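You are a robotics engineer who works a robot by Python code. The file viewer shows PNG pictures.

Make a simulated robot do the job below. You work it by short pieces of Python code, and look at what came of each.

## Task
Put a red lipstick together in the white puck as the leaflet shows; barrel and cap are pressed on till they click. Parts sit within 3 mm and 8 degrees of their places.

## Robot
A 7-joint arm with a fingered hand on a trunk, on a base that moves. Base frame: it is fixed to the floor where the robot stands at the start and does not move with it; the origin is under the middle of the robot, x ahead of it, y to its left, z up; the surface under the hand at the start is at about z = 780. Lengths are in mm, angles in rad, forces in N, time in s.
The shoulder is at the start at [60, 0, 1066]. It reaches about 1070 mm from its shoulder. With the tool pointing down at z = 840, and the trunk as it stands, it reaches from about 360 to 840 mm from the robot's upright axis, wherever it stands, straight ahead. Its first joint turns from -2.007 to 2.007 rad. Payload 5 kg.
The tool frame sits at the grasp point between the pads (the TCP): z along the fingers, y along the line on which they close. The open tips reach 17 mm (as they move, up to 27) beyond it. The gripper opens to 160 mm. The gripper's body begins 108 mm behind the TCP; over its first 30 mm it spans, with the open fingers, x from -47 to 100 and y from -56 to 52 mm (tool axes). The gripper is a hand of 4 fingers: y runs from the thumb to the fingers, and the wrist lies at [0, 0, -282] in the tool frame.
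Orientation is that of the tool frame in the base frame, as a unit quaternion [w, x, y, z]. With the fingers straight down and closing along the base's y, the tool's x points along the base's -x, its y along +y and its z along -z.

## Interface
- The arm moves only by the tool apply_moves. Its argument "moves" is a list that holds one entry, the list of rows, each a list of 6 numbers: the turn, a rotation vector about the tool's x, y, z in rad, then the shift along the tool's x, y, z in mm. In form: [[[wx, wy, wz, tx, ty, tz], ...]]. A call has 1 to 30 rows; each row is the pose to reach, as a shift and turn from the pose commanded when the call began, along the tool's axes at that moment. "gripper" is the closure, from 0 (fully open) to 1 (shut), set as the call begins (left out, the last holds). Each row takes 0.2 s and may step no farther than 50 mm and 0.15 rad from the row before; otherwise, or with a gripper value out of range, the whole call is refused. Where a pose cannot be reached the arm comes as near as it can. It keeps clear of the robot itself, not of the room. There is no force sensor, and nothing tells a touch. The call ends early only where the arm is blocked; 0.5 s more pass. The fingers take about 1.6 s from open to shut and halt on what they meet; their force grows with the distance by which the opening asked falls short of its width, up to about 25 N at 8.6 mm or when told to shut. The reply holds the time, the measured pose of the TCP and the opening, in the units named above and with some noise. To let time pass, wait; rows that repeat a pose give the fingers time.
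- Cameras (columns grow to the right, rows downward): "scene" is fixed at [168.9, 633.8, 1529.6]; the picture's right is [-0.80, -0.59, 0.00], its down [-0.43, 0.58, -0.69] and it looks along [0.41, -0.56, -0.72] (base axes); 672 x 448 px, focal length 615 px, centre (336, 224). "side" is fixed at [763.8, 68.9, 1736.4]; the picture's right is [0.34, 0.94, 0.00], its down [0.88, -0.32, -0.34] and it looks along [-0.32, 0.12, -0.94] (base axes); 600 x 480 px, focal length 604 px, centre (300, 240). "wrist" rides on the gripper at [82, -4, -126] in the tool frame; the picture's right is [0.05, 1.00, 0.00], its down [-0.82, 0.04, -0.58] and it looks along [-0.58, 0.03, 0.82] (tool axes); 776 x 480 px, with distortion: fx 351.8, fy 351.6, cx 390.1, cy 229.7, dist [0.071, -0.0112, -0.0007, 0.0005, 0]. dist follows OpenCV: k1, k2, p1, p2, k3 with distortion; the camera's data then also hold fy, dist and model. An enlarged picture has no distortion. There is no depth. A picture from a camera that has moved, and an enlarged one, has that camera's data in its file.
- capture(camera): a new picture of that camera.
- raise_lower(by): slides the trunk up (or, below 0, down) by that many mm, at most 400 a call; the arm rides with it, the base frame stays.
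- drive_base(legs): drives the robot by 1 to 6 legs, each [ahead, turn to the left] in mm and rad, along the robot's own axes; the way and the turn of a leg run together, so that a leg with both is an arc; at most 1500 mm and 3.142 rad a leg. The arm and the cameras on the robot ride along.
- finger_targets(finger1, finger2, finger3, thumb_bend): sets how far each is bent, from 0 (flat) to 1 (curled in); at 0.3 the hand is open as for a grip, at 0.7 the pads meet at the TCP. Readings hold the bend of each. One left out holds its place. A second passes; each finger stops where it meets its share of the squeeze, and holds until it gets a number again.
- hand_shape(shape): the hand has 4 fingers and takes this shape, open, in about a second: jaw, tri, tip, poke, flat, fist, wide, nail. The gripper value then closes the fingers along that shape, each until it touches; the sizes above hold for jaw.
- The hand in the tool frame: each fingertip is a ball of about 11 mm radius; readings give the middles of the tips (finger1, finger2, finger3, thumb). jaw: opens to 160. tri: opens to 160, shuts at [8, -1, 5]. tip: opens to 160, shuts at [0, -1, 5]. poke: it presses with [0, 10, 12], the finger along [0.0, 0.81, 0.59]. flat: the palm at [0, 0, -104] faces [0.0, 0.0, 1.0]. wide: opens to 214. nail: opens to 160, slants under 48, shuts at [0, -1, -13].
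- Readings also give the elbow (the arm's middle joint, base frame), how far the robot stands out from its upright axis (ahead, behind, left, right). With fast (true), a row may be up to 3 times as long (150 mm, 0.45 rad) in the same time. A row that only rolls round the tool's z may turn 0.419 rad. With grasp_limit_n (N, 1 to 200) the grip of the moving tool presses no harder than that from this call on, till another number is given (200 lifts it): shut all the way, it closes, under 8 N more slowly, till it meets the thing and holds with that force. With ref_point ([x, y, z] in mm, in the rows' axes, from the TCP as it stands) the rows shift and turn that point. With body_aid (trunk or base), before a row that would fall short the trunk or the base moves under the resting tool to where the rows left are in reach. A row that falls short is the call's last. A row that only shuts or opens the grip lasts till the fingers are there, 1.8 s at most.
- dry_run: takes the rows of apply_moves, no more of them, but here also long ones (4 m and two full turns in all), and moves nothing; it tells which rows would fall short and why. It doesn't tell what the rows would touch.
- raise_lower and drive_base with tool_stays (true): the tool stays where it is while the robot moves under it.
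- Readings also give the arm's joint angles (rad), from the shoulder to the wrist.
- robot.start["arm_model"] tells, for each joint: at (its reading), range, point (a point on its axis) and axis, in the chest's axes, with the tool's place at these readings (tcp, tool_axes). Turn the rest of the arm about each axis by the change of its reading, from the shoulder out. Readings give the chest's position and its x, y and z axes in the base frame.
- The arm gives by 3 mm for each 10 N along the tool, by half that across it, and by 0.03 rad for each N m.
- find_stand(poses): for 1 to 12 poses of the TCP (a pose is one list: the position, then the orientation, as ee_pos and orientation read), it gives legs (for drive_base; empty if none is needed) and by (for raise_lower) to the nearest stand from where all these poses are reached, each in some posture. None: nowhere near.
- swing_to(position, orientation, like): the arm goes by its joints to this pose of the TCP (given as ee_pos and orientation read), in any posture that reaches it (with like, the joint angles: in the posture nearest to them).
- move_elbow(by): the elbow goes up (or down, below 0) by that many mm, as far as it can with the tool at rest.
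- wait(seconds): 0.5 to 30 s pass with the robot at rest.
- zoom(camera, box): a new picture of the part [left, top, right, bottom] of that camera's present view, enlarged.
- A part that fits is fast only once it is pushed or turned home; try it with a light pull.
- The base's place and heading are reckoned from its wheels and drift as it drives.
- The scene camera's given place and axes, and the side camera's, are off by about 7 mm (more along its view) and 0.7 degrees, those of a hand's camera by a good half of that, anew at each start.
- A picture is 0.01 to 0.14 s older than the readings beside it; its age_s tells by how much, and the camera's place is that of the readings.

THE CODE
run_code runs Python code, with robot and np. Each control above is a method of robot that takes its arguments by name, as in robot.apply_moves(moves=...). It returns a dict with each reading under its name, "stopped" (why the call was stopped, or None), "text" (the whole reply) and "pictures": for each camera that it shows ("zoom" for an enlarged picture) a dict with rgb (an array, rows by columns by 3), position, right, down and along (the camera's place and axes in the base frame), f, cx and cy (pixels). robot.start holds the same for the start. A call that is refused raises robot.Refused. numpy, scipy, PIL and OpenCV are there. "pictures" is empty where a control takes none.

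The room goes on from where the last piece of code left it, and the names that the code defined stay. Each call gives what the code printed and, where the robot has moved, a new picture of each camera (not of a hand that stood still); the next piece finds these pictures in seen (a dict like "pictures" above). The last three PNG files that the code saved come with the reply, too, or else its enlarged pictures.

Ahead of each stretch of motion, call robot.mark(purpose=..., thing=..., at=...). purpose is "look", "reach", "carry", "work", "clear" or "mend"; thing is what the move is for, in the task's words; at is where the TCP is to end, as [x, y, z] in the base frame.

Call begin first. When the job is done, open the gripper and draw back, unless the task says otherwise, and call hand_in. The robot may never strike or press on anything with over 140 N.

Request:
begin()

```text
The code runs in /workdir/runs/start0.
time_s: 0.0
ee_pos: [531.2, 75.2, 1049.3]
orientation: [0.0, 0.0, 1.0, -0.001]
gripper_width: 160.1
shape: jaw
bend: [0.3, 0.3, 0.3, 0.3]
fingertips: [[29.9, 90.5, 6.9], [-0.2, 89.5, 6.9], [-30.3, 90.7, 6.9], [0.5, -92.7, 3.9]]
joint angles: [-0.14, 0.155, 0.019, 1.803, -0.403, 1.401, -1.812]
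elbow: [160.1, 14.5, 1445.5]
trunk travel left (down, up): [-675.0, 315.0]
robot x, y, heading: [2.1, 2.7, 0.001]
stands out: [587.0, 302.0, 345.0, 345.0]
chest position: [0.7, 0.4, 1066.0]
chest axes: [[1.0, 0.0, 0.0], [0.0, 1.0, -0.0001], [0.0, 0.0001, 1.0]]
at 0 s; pictures: scene, wrist, side
```

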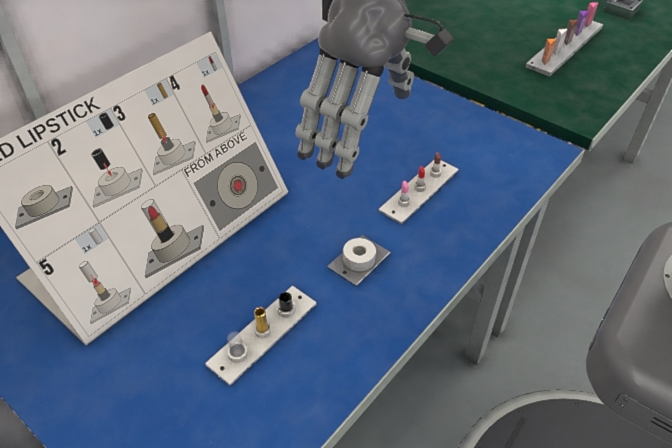

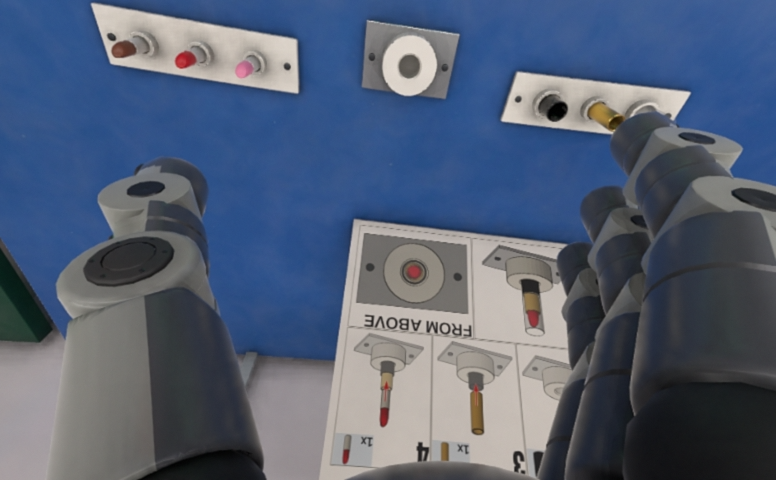

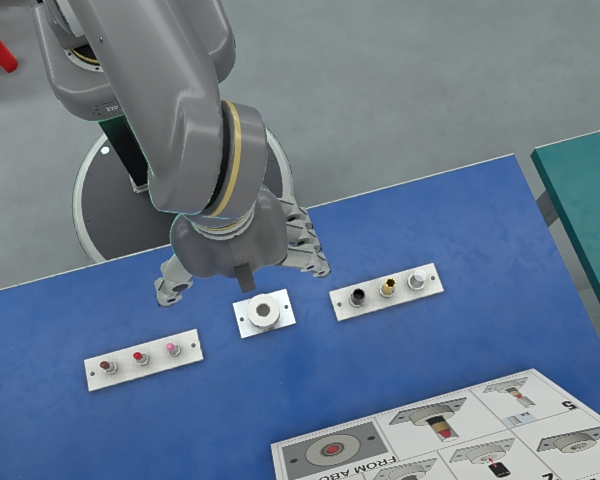

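```python
from PIL import Image
import cv2
print(robot.start.keys())
def sv(p,name):
    Image.fromarray(np.asarray(p['rgb']).astype(np.uint8)).save(name)
r=robot.zoom(camera='scene',box=[0,30,300,350]); print(r.keys()); p=r['pictures']['zoom']; print(p['rgb'].shape, {k:v for k,v in p.items() if k!='rgb'}); sv(p,'a.png')
r=robot.zoom(camera='scene',box=[0,80,160,240]); sv(r['pictures']['zoom'],'b.png')
r=robot.zoom(camera='scene',box=[130,40,290,200]); sv(r['pictures']['zoom'],'c.png')
print(robot.start['arm_model'])
```

```text
dict_keys(['stopped', 'text', 'time_s', 'ee_pos', 'orientation', 'gripper_width', 'shape', 'bend', 'fingertips', 'joint angles', 'elbow', 'trunk travel left (down, up)', 'robot x, y, heading', 'stands out', 'chest position', 'chest axes', 'pictures', 'arm_model'])
dict_keys(['stopped', 'text', '1.40 times; it has an f, cx and cy of its own', 'pictures'])
(448, 672, 3) {'position': array([ 168.9,  633.8, 1529.6]), 'right': array([-0.8048, -0.5936,  0.    ]), 'down': array([-0.4279,  0.5801, -0.6931]), 'along': array([ 0.4114, -0.5578, -0.7208]), 'f': 861.6, 'cx': 470.4, 'cy': 271.6, 'age_s': 0.079}
{'at': [-0.1391, 0.15446, 0.0192, 1.80223, -0.40265, 1.40167, -1.81095], 'range': [[-1.95477, 1.95477], [-0.31416, 2.70526], [-2.56563, 2.56563], [0.03491, 2.56563], [-2.86234, 2.86234], [-2.86234, 2.86234], [-3.00197, 3.00197]], 'point': [[60.0, -0.1, -99.9], [60.0, -0.1, 0.1], [77.6, 2.4, 114.7], [157.5, 14.3, 376.3], [287.3, 35.0, 365.6], [531.8, 74.3, 265.0], [531.8, 74.3, 195.0]], 'axis': [[0.0, 0.0001, -1.0], [-0.1386, 0.9903, 0.0001], [0.1524, 0.0213, 0.9881], [-0.1574, 0.9875, 0.003], [0.9148, 0.1469, -0.3763], [0.2059, 0.8411, -0.5002], [0.0001, 0.0, -1.0]], 'slides': [False, False, False, False, False, False, False], 'tcp': [531.8, 74.3, -16.8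], 'tool_axes': [[-1.0, 0.0, -0.0001], [0.0, 1.0, 0.0], [0.0001, 0.0, -1.0]]}
at 0 s; pictures: a.png, b.png, c.png
```

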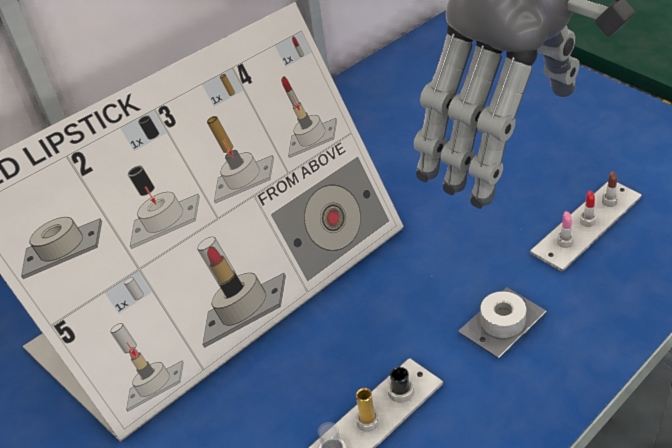

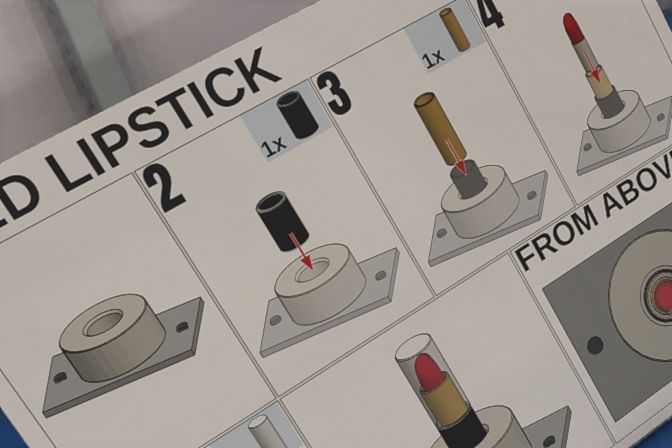

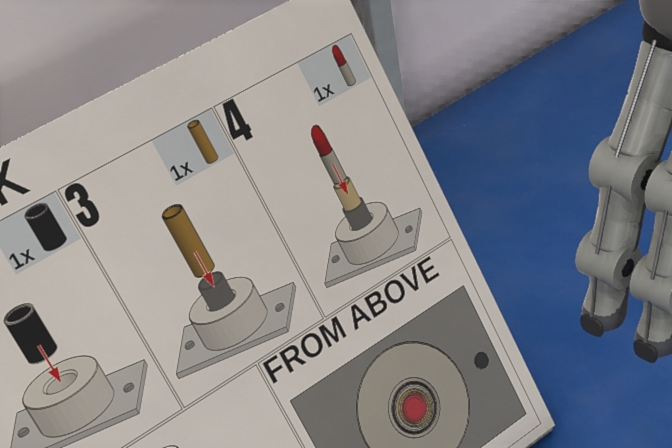

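```python
Z={}
def zm(cam,box,name=None):
    r=robot.zoom(camera=cam,box=box); p=r['pictures']['zoom']
    if name: sv(p,name+'.png'); Z[name]=p
    return p
zm('scene',[50,190,218,340],'a')
zm('scene',[200,275,330,385],'sc_r')
zm('scene',[360,140,480,230],'sc_l')
```

```text
at 0 s; pictures: a.png, sc_r.png, sc_l.png
```

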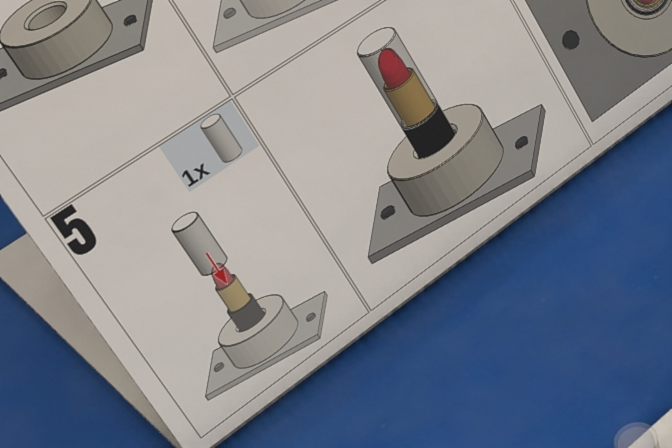

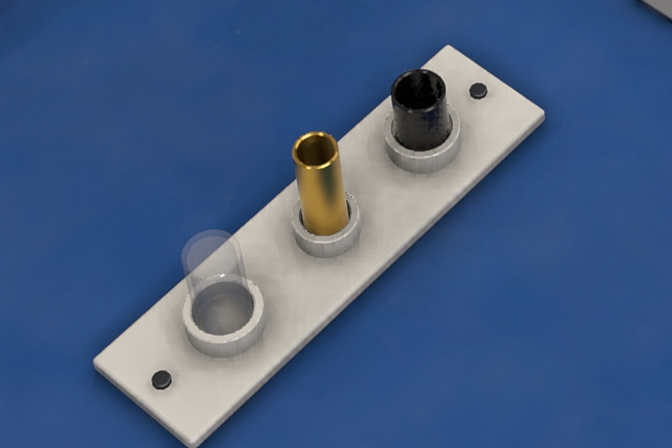

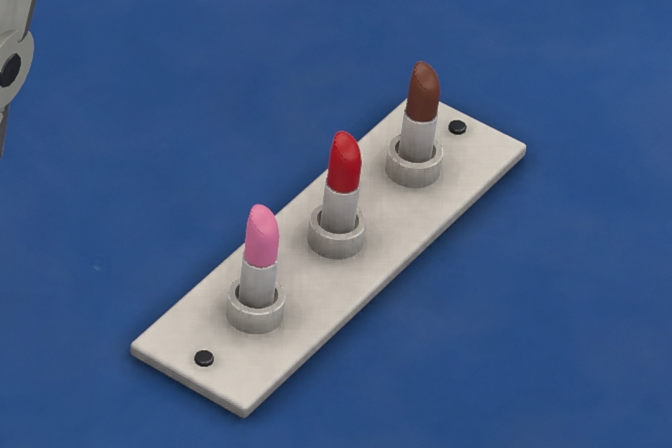

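```python
zm('side',[325,240,450,340],'sd_r')
zm('side',[80,310,205,410],'sd_l')
zm('side',[215,270,315,350],'sd_p')
```

```text
at 0 s; pictures: sd_r.png, sd_l.png, sd_p.png
```

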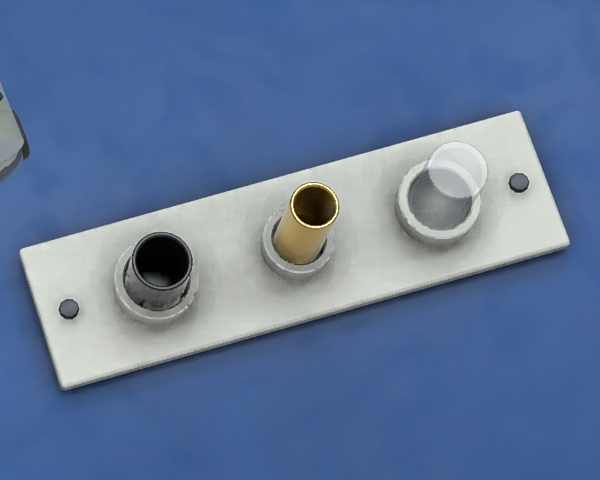

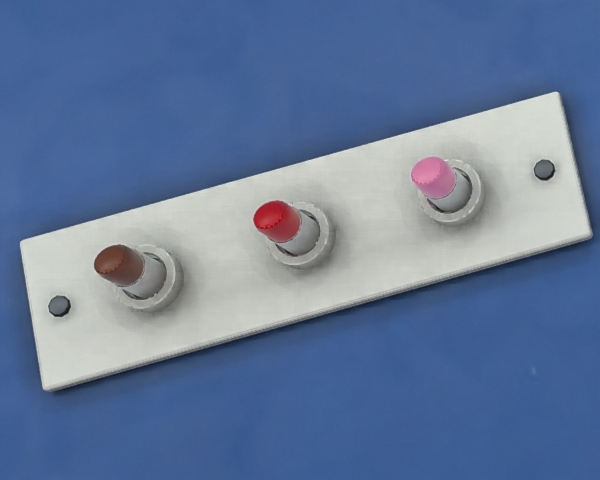

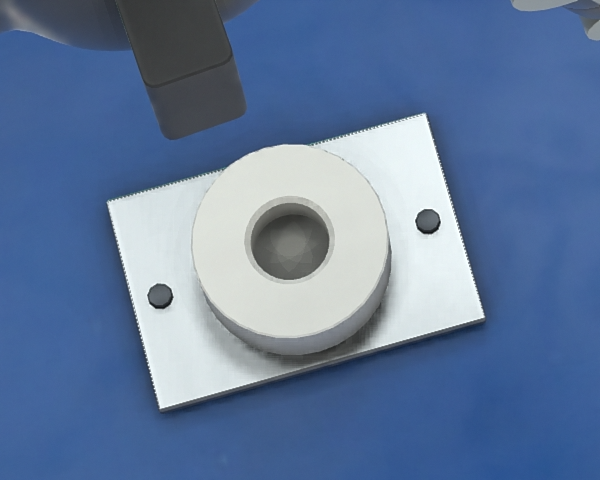

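```python
zm('wrist',[490,40,700,170],'wr_r')
zm('wrist',[80,0,310,142],'wr_l')
zm('wrist',[330,10,490,110],'wr_p')
print({k:v for k,v in Z['wr_p'].items() if k!='rgb'})
print({k:v for k,v in robot.start['pictures']['wrist'].items() if k!='rgb'})
```

```text
{'position': array([ 450.1,   70.7, 1175. ]), 'right': array([-0.0526,  0.9987,  0.001 ]), 'down': array([0.8159, 0.0424, 0.5767]), 'along': array([ 0.5759,  0.0311, -0.817 ]), 'f': 1726.9, 'cx': 292.2, 'cy': 1056.0, 'age_s': 0.075}
{'position': array([ 450.1,   70.7, 1175. ]), 'right': array([-0.0526,  0.9987,  0.001 ]), 'down': array([0.8159, 0.0424, 0.5767]), 'along': array([ 0.5759,  0.0311, -0.817 ]), 'f': 351.8, 'cx': 390.1, 'cy': 229.7, 'fy': 351.6, 'dist': array([ 0.071 , -0.0112, -0.0007,  0.0005,  0.    ]), 'model': 'radial', 'age_s': 0.075}
at 0 s; pictures: wr_r.png, wr_l.png, wr_p.png
```

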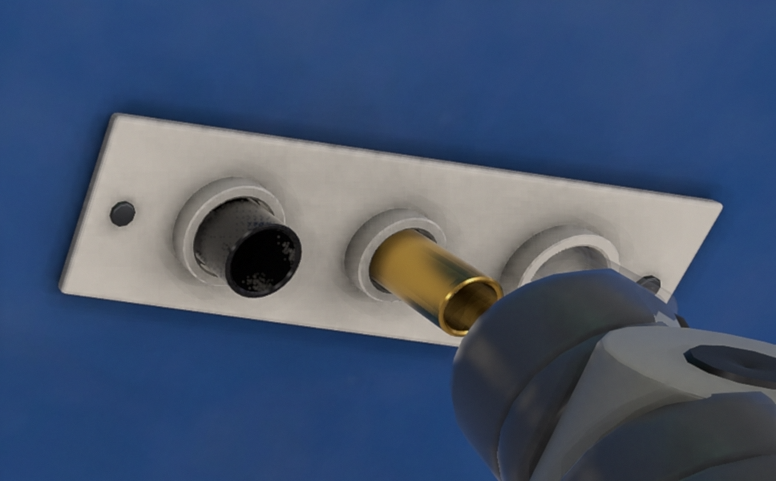

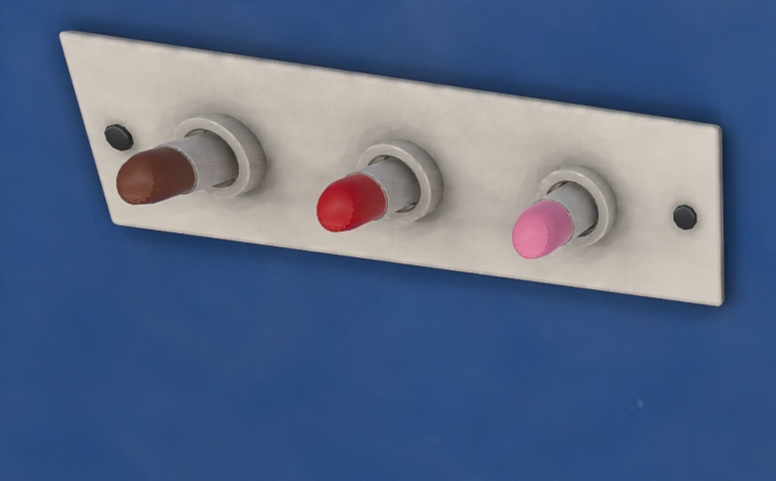

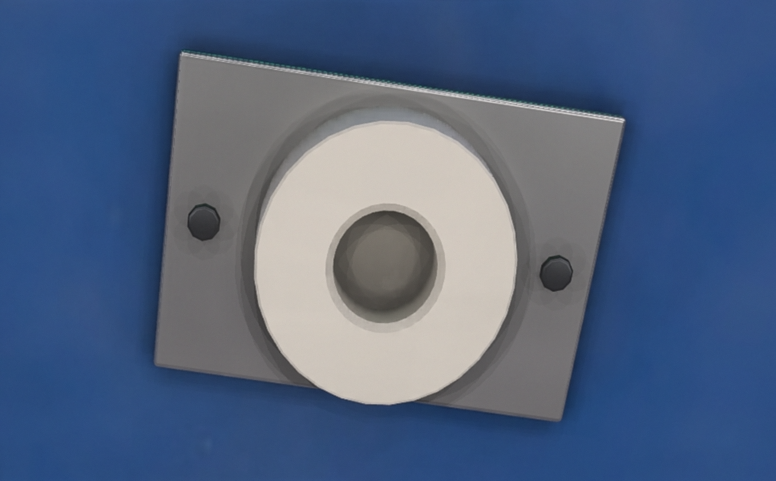

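```python
zm('scene',[310,220,410,295],'sc_p')
def ray(p,u,v):
    if 'dist' in p and p.get('dist') is not None:
        K=np.array([[p['f'],0,p['cx']],[0,p['fy'],p['cy']],[0,0,1.]])
        x,y=cv2.undistortPoints(np.array([[[u,v]]],float),K,np.array(p['dist'],float))[0,0]
    else:
        x=(u-p['cx'])/p['f']; y=(v-p['cy'])/p['f']
    d=x*np.array(p['right'])+y*np.array(p['down'])+np.array(p['along'])
    return np.array(p['position'],float),d/np.linalg.norm(d)
def tri(obs):
    A=np.zeros((3,3));b=np.zeros(3);rs=[]
    for p,u,v in obs:
        if isinstance(p,str): p=Z[p]
        o,d=ray(p,u,v);M=np.eye(3)-np.outer(d,d);A+=M;b+=M@o;rs.append((o,M))
    X=np.linalg.solve(A,b)
    return X,[round(float(np.linalg.norm(M@(X-o))),1) for o,M in rs]
def onz(p,u,v,z):
    if isinstance(p,str): p=Z[p]
    o,d=ray(p,u,v);return o+d*(z-o[2])/d[2]
np.set_printoptions(precision=2,suppress=True,linewidth=150)
P={
'base_top':[('sc_r',419,89),('sd_r',162,260),('wr_r',263,260)],
'bar_top':[('sc_r',315,150),('sd_r',314,205),('wr_r',471,307)],
'cap_top':[('sc_r',211,253),('sd_r',457,170)],
'r_s1':[('sc_r',479,90),('sd_r',69,309),('wr_r',122,214)],
'r_s2':[('sc_r',161,379),('sd_r',519,183)],
'l_s1':[('sc_l',204,357),('sd_l',544,169),('wr_l',685,217)],
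'l_s2':[('sc_l',457,126),('sd_l',59,306),('wr_l',118,138)],
'puck':[('sd_p',290,241),('wr_p',385,267)],
}
for k,o in P.items(): print(k,*tri(o))
```

```text
base_top [556.34 241.79 807.2 ] [5.3, 6.7, 5.3]
bar_top [559.91 292.32 825.13] [5.6, 6.9, 5.3]
cap_top [566.   339.53 813.58] [5.4, 5.4]
r_s1 [554.58 211.49 775.06] [5.2, 6.6, 5.3]
r_s2 [568.49 369.93 771.31] [5.9, 5.9]
l_s1 [537.77 -33.59 769.55] [3.3, 4.6, 5.1]
l_s2 [ 526.18 -197.06  769.71] [2.9, 5.1, 7.0]
puck [525.82  93.65 767.29] [1.7, 1.7]
at 0 s; pictures: sc_p.png
```

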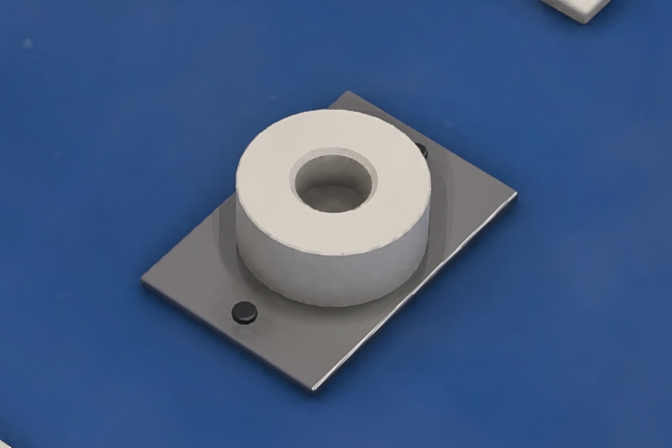

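```python
zm('scene',[280,50,460,190],'sc_h')
zm('side',[140,180,350,330],'sd_h')
zm('side',[260,350,600,480],'sd_f')
def proj(p,X):
    if isinstance(p,str): p=Z[p]
    X=np.atleast_2d(X).astype(float)
    d=X-np.array(p['position']); c=np.stack([d@np.array(p['right']),d@np.array(p['down']),d@np.array(p['along'])],1)
    if p.get('dist') is not None:
        K=np.array([[p['f'],0,p['cx']],[0,p['fy'],p['cy']],[0,0,1.]])
        return cv2.projectPoints(c,np.zeros(3),np.zeros(3),K,np.array(p['dist'],float))[0][:,0]
    return np.stack([p['cx']+p['f']*c[:,0]/c[:,2],p['cy']+p['f']*c[:,1]/c[:,2]],1)
from scipy.spatial.transform import Rotation as Rot
def q2R(q): return Rot.from_quat([q[1],q[2],q[3],q[0]]).as_matrix()
s=robot.start
R0=q2R(s['orientation']); p0=np.array(s['ee_pos'])
tips=np.array(s['fingertips'])@R0.T+p0
print(tips)
for n in ['sc_h','sd_h']: print(proj(n,tips))
print(proj(s['pictures']['wrist'],tips))
```

```text
[[ 501.3   165.69 1042.22]
 [ 531.4   164.69 1042.22]
 [ 561.5   165.89 1042.22]
 [ 530.7   -17.51 1045.59]]
[[254.43 357.06]
 [192.9  325.66]
 [129.95 298.16]
 [445.5  105.82]]
[[458.85 139.71]
 [480.85 201.82]
 [508.33 263.89]
 [ 67.18 339.86]]
[[627.32 150.34]
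 [593.48 215.41]
 [571.91 267.06]
 [166.9  199.17]]
at 0 s; pictures: sc_h.png, sd_h.png, sd_f.png
```

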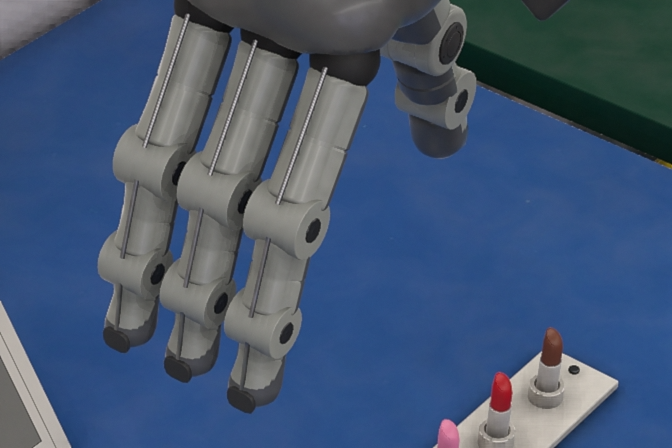

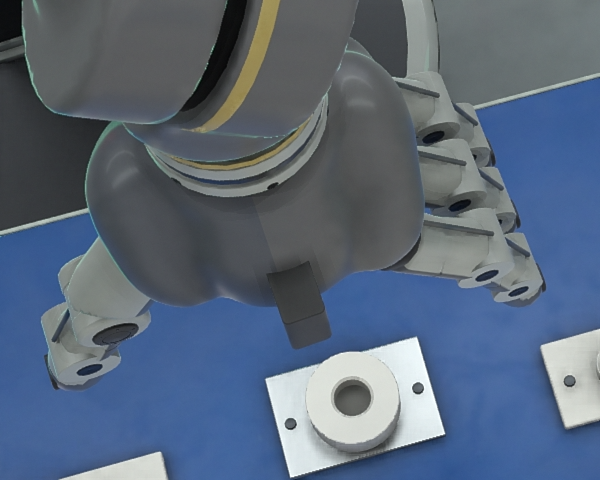

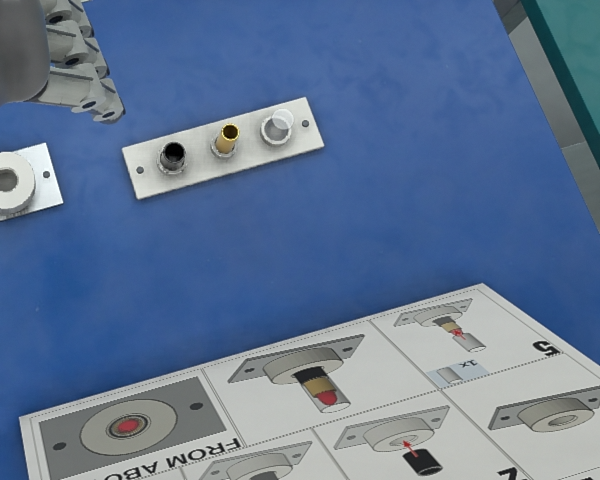

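```python
from scipy.optimize import least_squares
zm('scene',[130,40,290,200],'sc_c'); 
Z['wr_0']=robot.start['pictures']['wrist']; Z['sc_0']=robot.start['pictures']['scene']; Z['sd_0']=robot.start['pictures']['side']
POSE={n:(p0,R0) for n in Z if n.startswith('wr')}
P['puck'].append(('sc_p',333,180))
P.update({
'r_c1':[('sc_r',448,45),('sd_r',64,388),('wr_r',60,291)],
'r_c2':[('sc_r',545,113),('sd_r',20,250),('wr_r',114,113)],
'r_c3':[('sc_r',94,361),('sd_r',569,243)],
'r_c4':[('sc_r',192,443),('sd_r',519,111),('wr_r',723,203)],
'l_c1':[('sc_l',131,347),('sd_l',592,235),('wr_l',722,305)],
'l_c2':[('sc_l',245,411),('sd_l',559,92),('wr_l',720,126)],
'l_c3':[('sc_l',526,147),('sd_l',20,241),('wr_l',60,33)],
'l_c4':[('sd_l',45,388),('wr_l',114,223)],
'p_c1':[('sc_p',348,91),('sd_p',160,408),('wr_p',155,365)],
'p_c2':[('sc_p',517,193),('sd_p',107,202),('wr_p',181,53)],
'p_c3':[('sc_p',141,279),('sd_p',485,318),('wr_p',562,421)],
'p_c4':[('sc_p',313,389),('sd_p',426,114),('wr_p',624,120)],
'p_s1':[('sc_p',244,311),('sd_p',428,221),('wr_p',557,273)],
'p_s2':[('sd_p',160,296),('wr_p',203,222)],
'lf_dot':[('sd_f',128,425),('sc_c',414,407),('wr_0',414,271)],
'lf_c':[('sd_f',20,417),('sc_c',553,425),('wr_0',355,219)],
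'lf_c2':[('sd_f',483,284),('sc_0',86,345)],
})
KNOWN=[(tips[0],'sc_h',256,381,4),(tips[1],'sc_h',193,350,4),(tips[2],'sc_h',130,323,4),(tips[3],'sc_h',440,130,4)]
CAL={'sc':np.zeros(6),'sd':np.zeros(6),'wr':np.zeros(6)}
def corr(n,cal=None):
    cal=cal or CAL
    p=Z[n];c=cal[n[:2]];q=dict(p)
    if n[:2]=='wr':
        Rt=POSE[n][1]; dR=Rot.from_rotvec(Rt@c[3:]).as_matrix(); dp=Rt@c[:3]
    else:
        dR=Rot.from_rotvec(c[3:]).as_matrix(); dp=c[:3]
    q['position']=np.array(p['position'])+dp
    for k in ['right','down','along']: q[k]=dR@np.array(p[k])
    return q
LEVEL=[['r_c1','r_c2','r_c3','r_c4','l_c1','l_c2','l_c3','l_c4'],['p_c1','p_c2','p_c3','p_c4'],['r_s1','r_s2','l_s1','l_s2'],['p_s1','p_s2']]
def BA(verbose=True):
    global CAL,XP
    names=list(P); X0=np.array([tri([(corr(n),u,v) for n,u,v in P[k]])[0] for k in names])
    def res(x):
        cal={'sc':x[:6],'sd':x[6:12],'wr':x[12:18]}; X=x[18:].reshape(-1,3); r=[]
        C={}
        def cc(n):
            if n not in C: C[n]=corr(n,cal)
            return C[n]
        for k,Xk in zip(names,X):
            for n,u,v in P[k]: r+=list((proj(cc(n),Xk)[0]-[u,v])/(1.5 if not k.startswith('lf') else 2.5))
        for Xk,n,u,v,sg in KNOWN: r+=list((proj(cc(n),Xk)[0]-[u,v])/sg)
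        for g in LEVEL:
            z=np.array([X[names.index(k),2] for k in g]); r+=list((z-z.mean())/0.4)
        for c,sp,sr in [('sc',5,0.008),('sd',5,0.008),('wr',2.8,0.0045)]:
            r+=list(cal[c][:3]/sp)+list(cal[c][3:]/sr)
        return np.array(r)
    x0=np.r_[CAL['sc'],CAL['sd'],CAL['wr'],X0.ravel()]
    so=least_squares(res,x0,x_scale='jac'); x=so.x
    CAL={'sc':x[:6],'sd':x[6:12],'wr':x[12:18]}; XP=dict(zip(names,x[18:].reshape(-1,3)))
    sd=np.sqrt(np.diag(np.linalg.inv(so.jac.T@so.jac)))
    if verbose:
        print('cost',2*so.cost,len(so.fun)-len(x))
        for i,c in enumerate(CAL): print(c,CAL[c][:3],np.degrees(CAL[c][3:]),sd[6*i:6*i+3],np.degrees(sd[6*i+3:6*i+6]))
        for i,k in enumerate(names): print(k,XP[k],sd[18+3*i:21+3*i],[np.round(np.linalg.norm(proj(corr(n),XP[k])[0]-[u,v]),1).item() for n,u,v in P[k]])
BA()
```

```text
cost 32.33247219898009 89
sc [2.9  2.16 9.5 ] [ 0.03 -0.28 -0.57] [3.25 2.73 3.37] [0.16 0.25 0.19]
sd [-3.87  1.79 -4.24] [-0.12  0.59 -0.07] [3.9  3.39 3.32] [0.21 0.24 0.19]
wr [-3.72 -0.98 -0.89] [ 0.18 -0.19 -0.26] [1.77 2.09 1.76] [0.12 0.21 0.18]
base_top [553.81 238.25 821.74] [1.85 1.81 2.93] [0.3, 0.5, 0.3]
bar_top [557.72 288.04 838.18] [1.88 1.75 2.85] [0.7, 0.7, 0.8]
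cap_top [561.37 337.42 832.32] [1.98 1.77 2.91] [0.1, 0.1]
r_s1 [551.84 208.56 791.24] [1.86 1.88 3.08] [0.6, 0.3, 0.4]
r_s2 [563.67 367.39 791.23] [2.09 1.85 3.1 ] [0.2, 0.2]
l_s1 [534.04 -29.26 791.33] [1.8  2.66 3.09] [0.6, 0.3, 0.5]
l_s2 [ 522.42 -187.94  791.29] [1.92 3.48 3.1 ] [0.7, 0.3, 0.7]
puck [523.15  91.09 809.18] [1.71 2.15 2.96] [0.9, 1.0, 0.8]
r_c1 [575.63 197.29 788.65] [1.92 1.91 3.09] [0.3, 1.1, 0.9]
r_c2 [526.4  200.7  788.46] [1.8  1.9  3.09] [1.0, 1.2, 1.8]
r_c3 [588.27 374.95 788.75] [2.17 1.87 3.1 ] [0.4, 0.4]
r_c4 [539.69 378.7  788.87] [2.03 1.87 3.1 ] [1.0, 0.4, 0.7]
l_c1 [559.13 -21.21 788.63] [1.86 2.63 3.09] [0.7, 0.5, 0.2]
l_c2 [510.13 -17.56 788.61] [1.74 2.61 3.09] [0.7, 1.5, 1.6]
l_c3 [ 497.24 -195.65  788.67] [1.89 3.52 3.1 ] [0.3, 0.5, 0.2]
l_c4 [ 545.7  -198.96  788.79] [2.   3.55 3.09] [0.8, 0.9]
p_c1 [549.    44.92 787.75] [1.81 2.34 3.07] [0.4, 1.8, 1.4]
p_c2 [490.72  49.18 787.43] [1.68 2.33 3.07] [0.9, 0.6, 0.3]
p_c3 [555.65 133.56 787.61] [1.83 2.05 3.07] [0.7, 1.5, 1.3]
p_c4 [497.28 137.49 787.5 ] [1.7  2.04 3.06] [0.4, 0.2, 0.1]
p_s1 [525.85 127.95 789.37] [1.75 2.06 3.07] [0.4, 0.4, 0.4]
p_s2 [520.4   54.37 789.3 ] [1.74 2.31 3.11] [0.3, 0.2]
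lf_dot [752.35 116.61 845.01] [2.83 2.51 3.69] [0.4, 0.8, 1.2]
lf_c [714.61  37.01 790.46] [2.8  2.89 4.17] [0.3, 0.6, 1.2]
lf_c2 [749.74 452.64 787.83] [3.38 3.03 5.81] [0.3, 0.4]
at 0 s; pictures: sc_c.png
```

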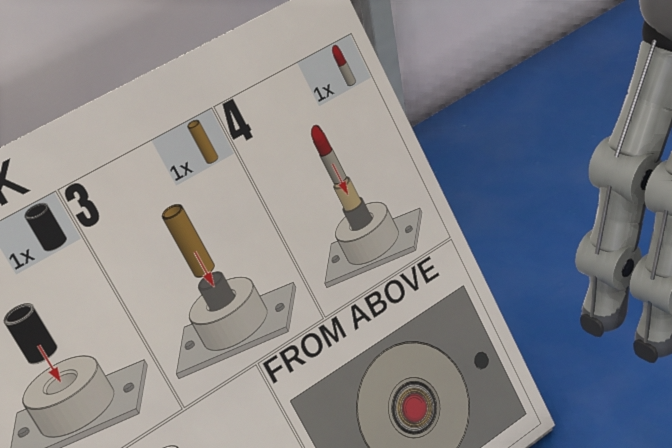

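```python
def zat(cam,X,half,name):
    ref={'scene':'sc_0','side':'sd_0'}.get(cam,None) or WLAST
    u,v=proj(corr(ref),X)[0]
    H,W=Z[ref]['rgb'].shape[:2]
    a=W/H
    box=[u-half*a,v-half,u+half*a,v+half]
    dx=max(0,-box[0])-max(0,box[2]-W); dy=max(0,-box[1])-max(0,box[3]-H)
    box=[int(round(box[0]+dx)),int(round(box[1]+dy)),int(round(box[2]+dx)),int(round(box[3]+dy))]
    p=robot.zoom(camera=cam,box=box)['pictures']['zoom']; Z[name]=p
    if cam=='wrist': POSE[name]=POSE[ref]
    return p
WLAST='wr_0'
def mont(names,fn,cols=2,imgs=None):
    ims=imgs or [np.asarray(Z[n]['rgb']) for n in names]
    H=max(i.shape[0] for i in ims);W=max(i.shape[1] for i in ims)
    rows=(len(ims)+cols-1)//cols
    M=np.zeros((rows*H,cols*W,3),np.uint8)
    for k,i in enumerate(ims): M[(k//cols)*H:(k//cols)*H+i.shape[0],(k%cols)*W:(k%cols)*W+i.shape[1]]=i
    Image.fromarray(M).save(fn)
red0=(XP['l_s1']+XP['l_s2'])/2
zat('scene',XP['base_top']-[0,0,17],20,'sc_base');zat('scene',XP['bar_top']-[0,0,25],22,'sc_bar');zat('scene',XP['cap_top']-[0,0,22],22,'sc_cap');zat('scene',red0+[0,0,22],20,'sc_red')
mont(['sc_base','sc_bar','sc_cap','sc_red'],'a.png')
zat('side',XP['base_top']-[0,0,17],18,'sd_base');zat('side',XP['bar_top']-[0,0,25],18,'sd_bar');zat('side',XP['cap_top']-[0,0,22],18,'sd_cap');zat('side',red0+[0,0,22],18,'sd_red')
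mont(['sd_base','sd_bar','sd_cap','sd_red'],'b.png')
zm('scene',[115,190,215,285],'sc_fin');zm('scene',[180,50,260,145],'sc_s4');zm('wrist',[490,235,580,345],'wr_fin');zm('wrist',[375,235,455,310],'wr_top')
POSE['wr_fin']=POSE['wr_top']=POSE['wr_0']
mont(['sc_fin','sc_s4','wr_fin','wr_top'],'c.png')
import os
for n in ['sc_fin','sc_s4','wr_fin','wr_top']: os.remove(n+'.png')
print(Z['sc_base']['f'],Z['sd_base']['f'])
```

```text
6892.9 8057.6
at 0 s; pictures: a.png, b.png, c.png
```

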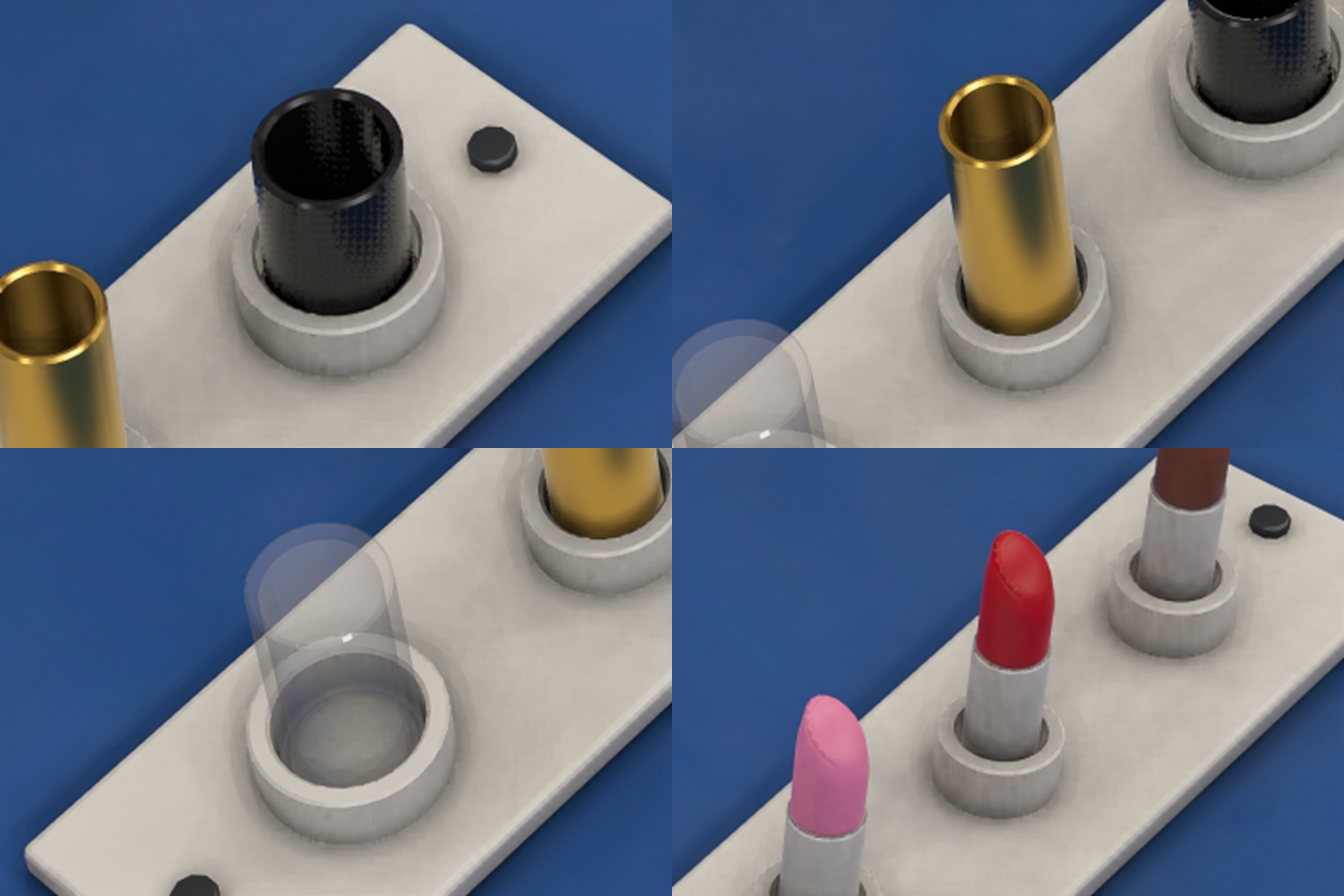

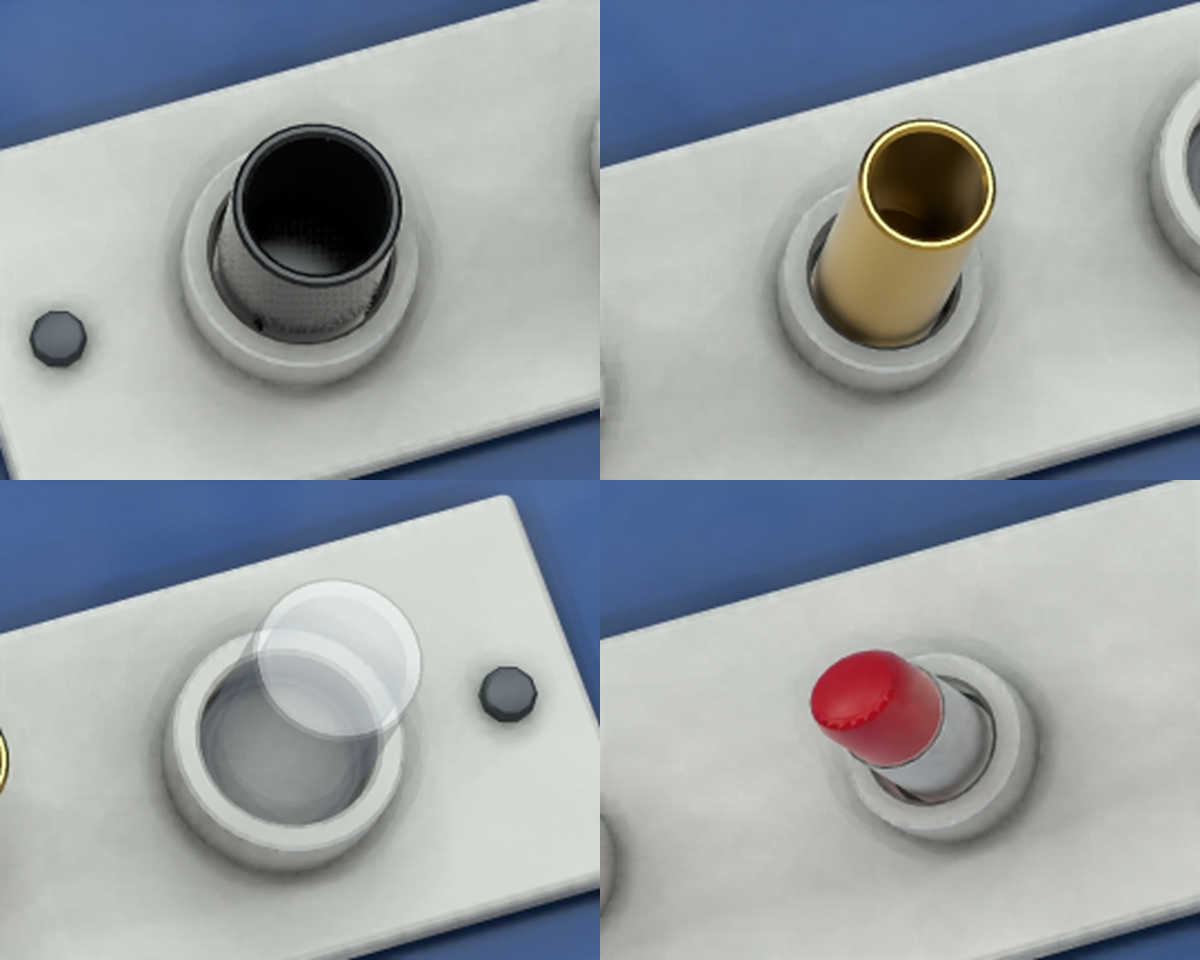

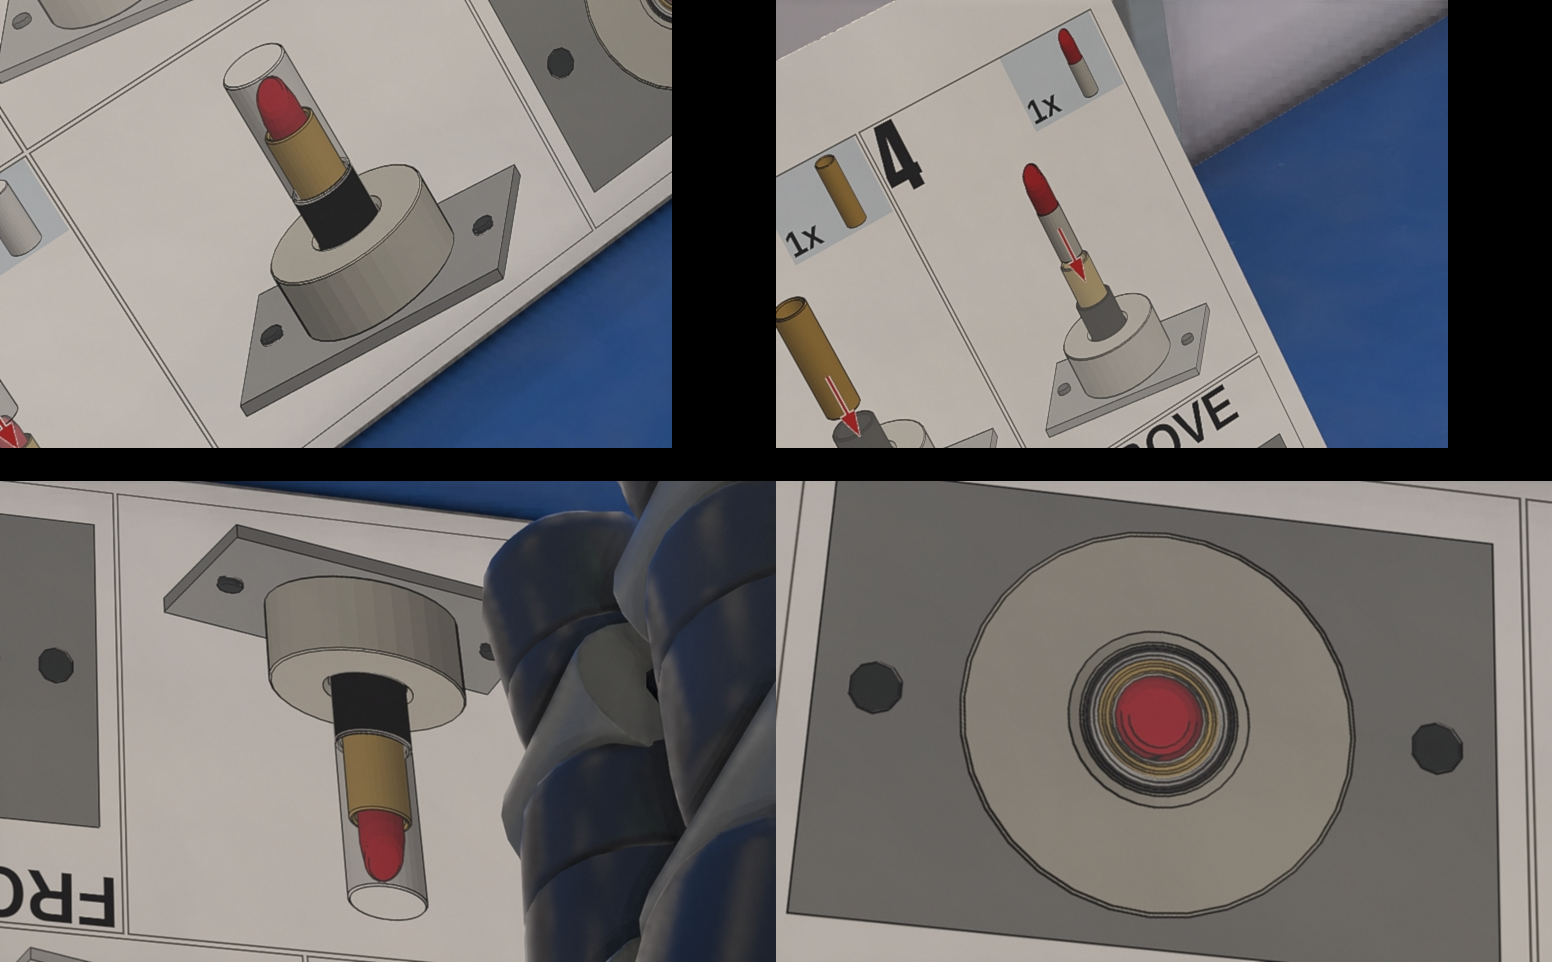

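```python
from scipy.ndimage import map_coordinates, gaussian_filter
def circ(c,r,a):
    return np.stack([c[0]+r*np.cos(a),c[1]+r*np.sin(a),np.full_like(a,c[2])],1)
def edges(n,c,r,win,arc=(0,360),N=72,p=None,sign=0):
    # edge points near the projected circle; arc in degrees from the direction to the camera
    p=p or corr(n); img=gaussian_filter(np.asarray(Z[n]['rgb']).astype(float),(1.2,1.2,0))
    a0=np.arctan2(p['position'][1]-c[1],p['position'][0]-c[0])
    a=a0+np.radians(np.linspace(arc[0],arc[1],N,endpoint=False))
    q=proj(p,circ(c,r,a)); t=proj(p,circ(c,r,a+1e-3))-q; t/=np.linalg.norm(t,axis=1)[:,None]
    nr=np.stack([t[:,1],-t[:,0]],1); cen=proj(p,c)[0]; nr*=np.sign(((q-cen)*nr).sum(1))[:,None]
    s=np.arange(-win,win+.01,.25); out=[]
    for qi,ni in zip(q,nr):
        pts=qi+s[:,None]*ni
        if pts.min()<1 or pts[:,0].max()>img.shape[1]-2 or pts[:,1].max()>img.shape[0]-2: continue
        pr=np.stack([map_coordinates(img[...,k],[pts[:,1],pts[:,0]],order=3 if False else 1) for k in range(3)],1)
        g=np.gradient(gaussian_filter(pr,(2,0)),axis=0)
        m=np.linalg.norm(g,axis=1) if sign==0 else sign*g.sum(1)
        i=np.argmax(m)
        if 0<i<len(s)-1 and m[i]>0.25: out.append(pts[i])
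    return np.array(out)
def cres(p,pts,c,r):
    o=np.array(p['position']); d=((pts[:,0]-p['cx'])/p['f'])[:,None]*np.array(p['right'])+((pts[:,1]-p['cy'])/p['f'])[:,None]*np.array(p['down'])+np.array(p['along'])
    X=o+d*((c[2]-o[2])/d[:,2])[:,None]
    return np.hypot(X[:,0]-c[0],X[:,1]-c[1])-r
def over(n,circs,pts=None,p=None):
    im=np.ascontiguousarray(np.asarray(Z[n]['rgb']).astype(np.uint8).copy()); p=p or corr(n)
    for c,r in circs:
        for u,v in proj(p,circ(np.array(c,float),r,np.linspace(0,2*np.pi,48,endpoint=False))): cv2.circle(im,(int(round(u*16)),int(round(v*16))),16,(0,255,0),-1,cv2.LINE_AA,4)
    if pts is not None:
        for u,v in pts: cv2.circle(im,(int(round(u*16)),int(round(v*16))),16,(255,0,255),-1,cv2.LINE_AA,4)
    return im
M={'base':[('sc_base',328,149,151),('sd_base',317,205,168)],'bar':[('sc_bar',325,121,116),('sd_bar',328,184,134)],'cap':[('sc_cap',320,136,150),('sd_cap',339,179,166)],
'cup':[('sc_red',340,192,80),('sd_red',294,240,98)],'baseR':[('sc_base',339,255,210),('sd_base',299,258,234)],'barR':[('sc_bar',352,288,172),('sd_bar',280,277,204)],'capR':[('sc_cap',349,271,205),('sd_cap',289,259,232)],'redR':[('sc_red',327,290,130),('sd_red',336,260,180)]}
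G={}
for k,o in M.items():
    X,e=tri([(corr(n),u,v) for n,u,v,w in o]); d=[w*((X-corr(n)['position'])@corr(n)['along'])/Z[n]['f'] for n,u,v,w in o]
    G[k]=(X,np.mean(d)/2); print(k,X,e,np.array(d))
print('tip',tri([(corr('sc_red'),336,85),(corr('sd_red'),240,235)]))
ims=[over('sc_base',[G['base'],G['baseR']]),over('sc_bar',[G['bar'],G['barR']]),over('sc_cap',[G['cap'],G['capR']]),over('sc_red',[G['cup'],G['redR']])]
mont(None,'a.png',imgs=ims)
zat('scene',XP['puck'],24,'sc_pk');zat('side',XP['puck'],22,'sd_pk');zat('wrist',XP['puck'],34,'wr_pk')
mont(['sc_pk','sd_pk','wr_pk'],'b.png')
```

```text
base [553.93 238.41 820.84] [0.1, 0.1] [19.63 19.62]
bar [557.64 288.12 837.81] [0.1, 0.1] [15.87 15.46]
cap [561.32 337.64 832.02] [0.2, 0.2] [20.   19.36]
cup [ 528.91 -108.86  818.31] [0.5, 0.5] [12.57 11.08]
baseR [554.03 238.25 797.57] [0.1, 0.1] [27.82 27.96]
barR [557.43 287.95 797.95] [0.0, 0.0] [24.33 24.48]
capR [561.27 337.66 799.22] [0.1, 0.1] [28.1  27.94]
redR [ 528.24 -108.41  798.43] [0.0, 0.0] [20.68 20.78]
tip (array([ 531.84, -110.  ,  838.35]), [0.1, 0.1])
at 0 s; pictures: a.png, b.png
```

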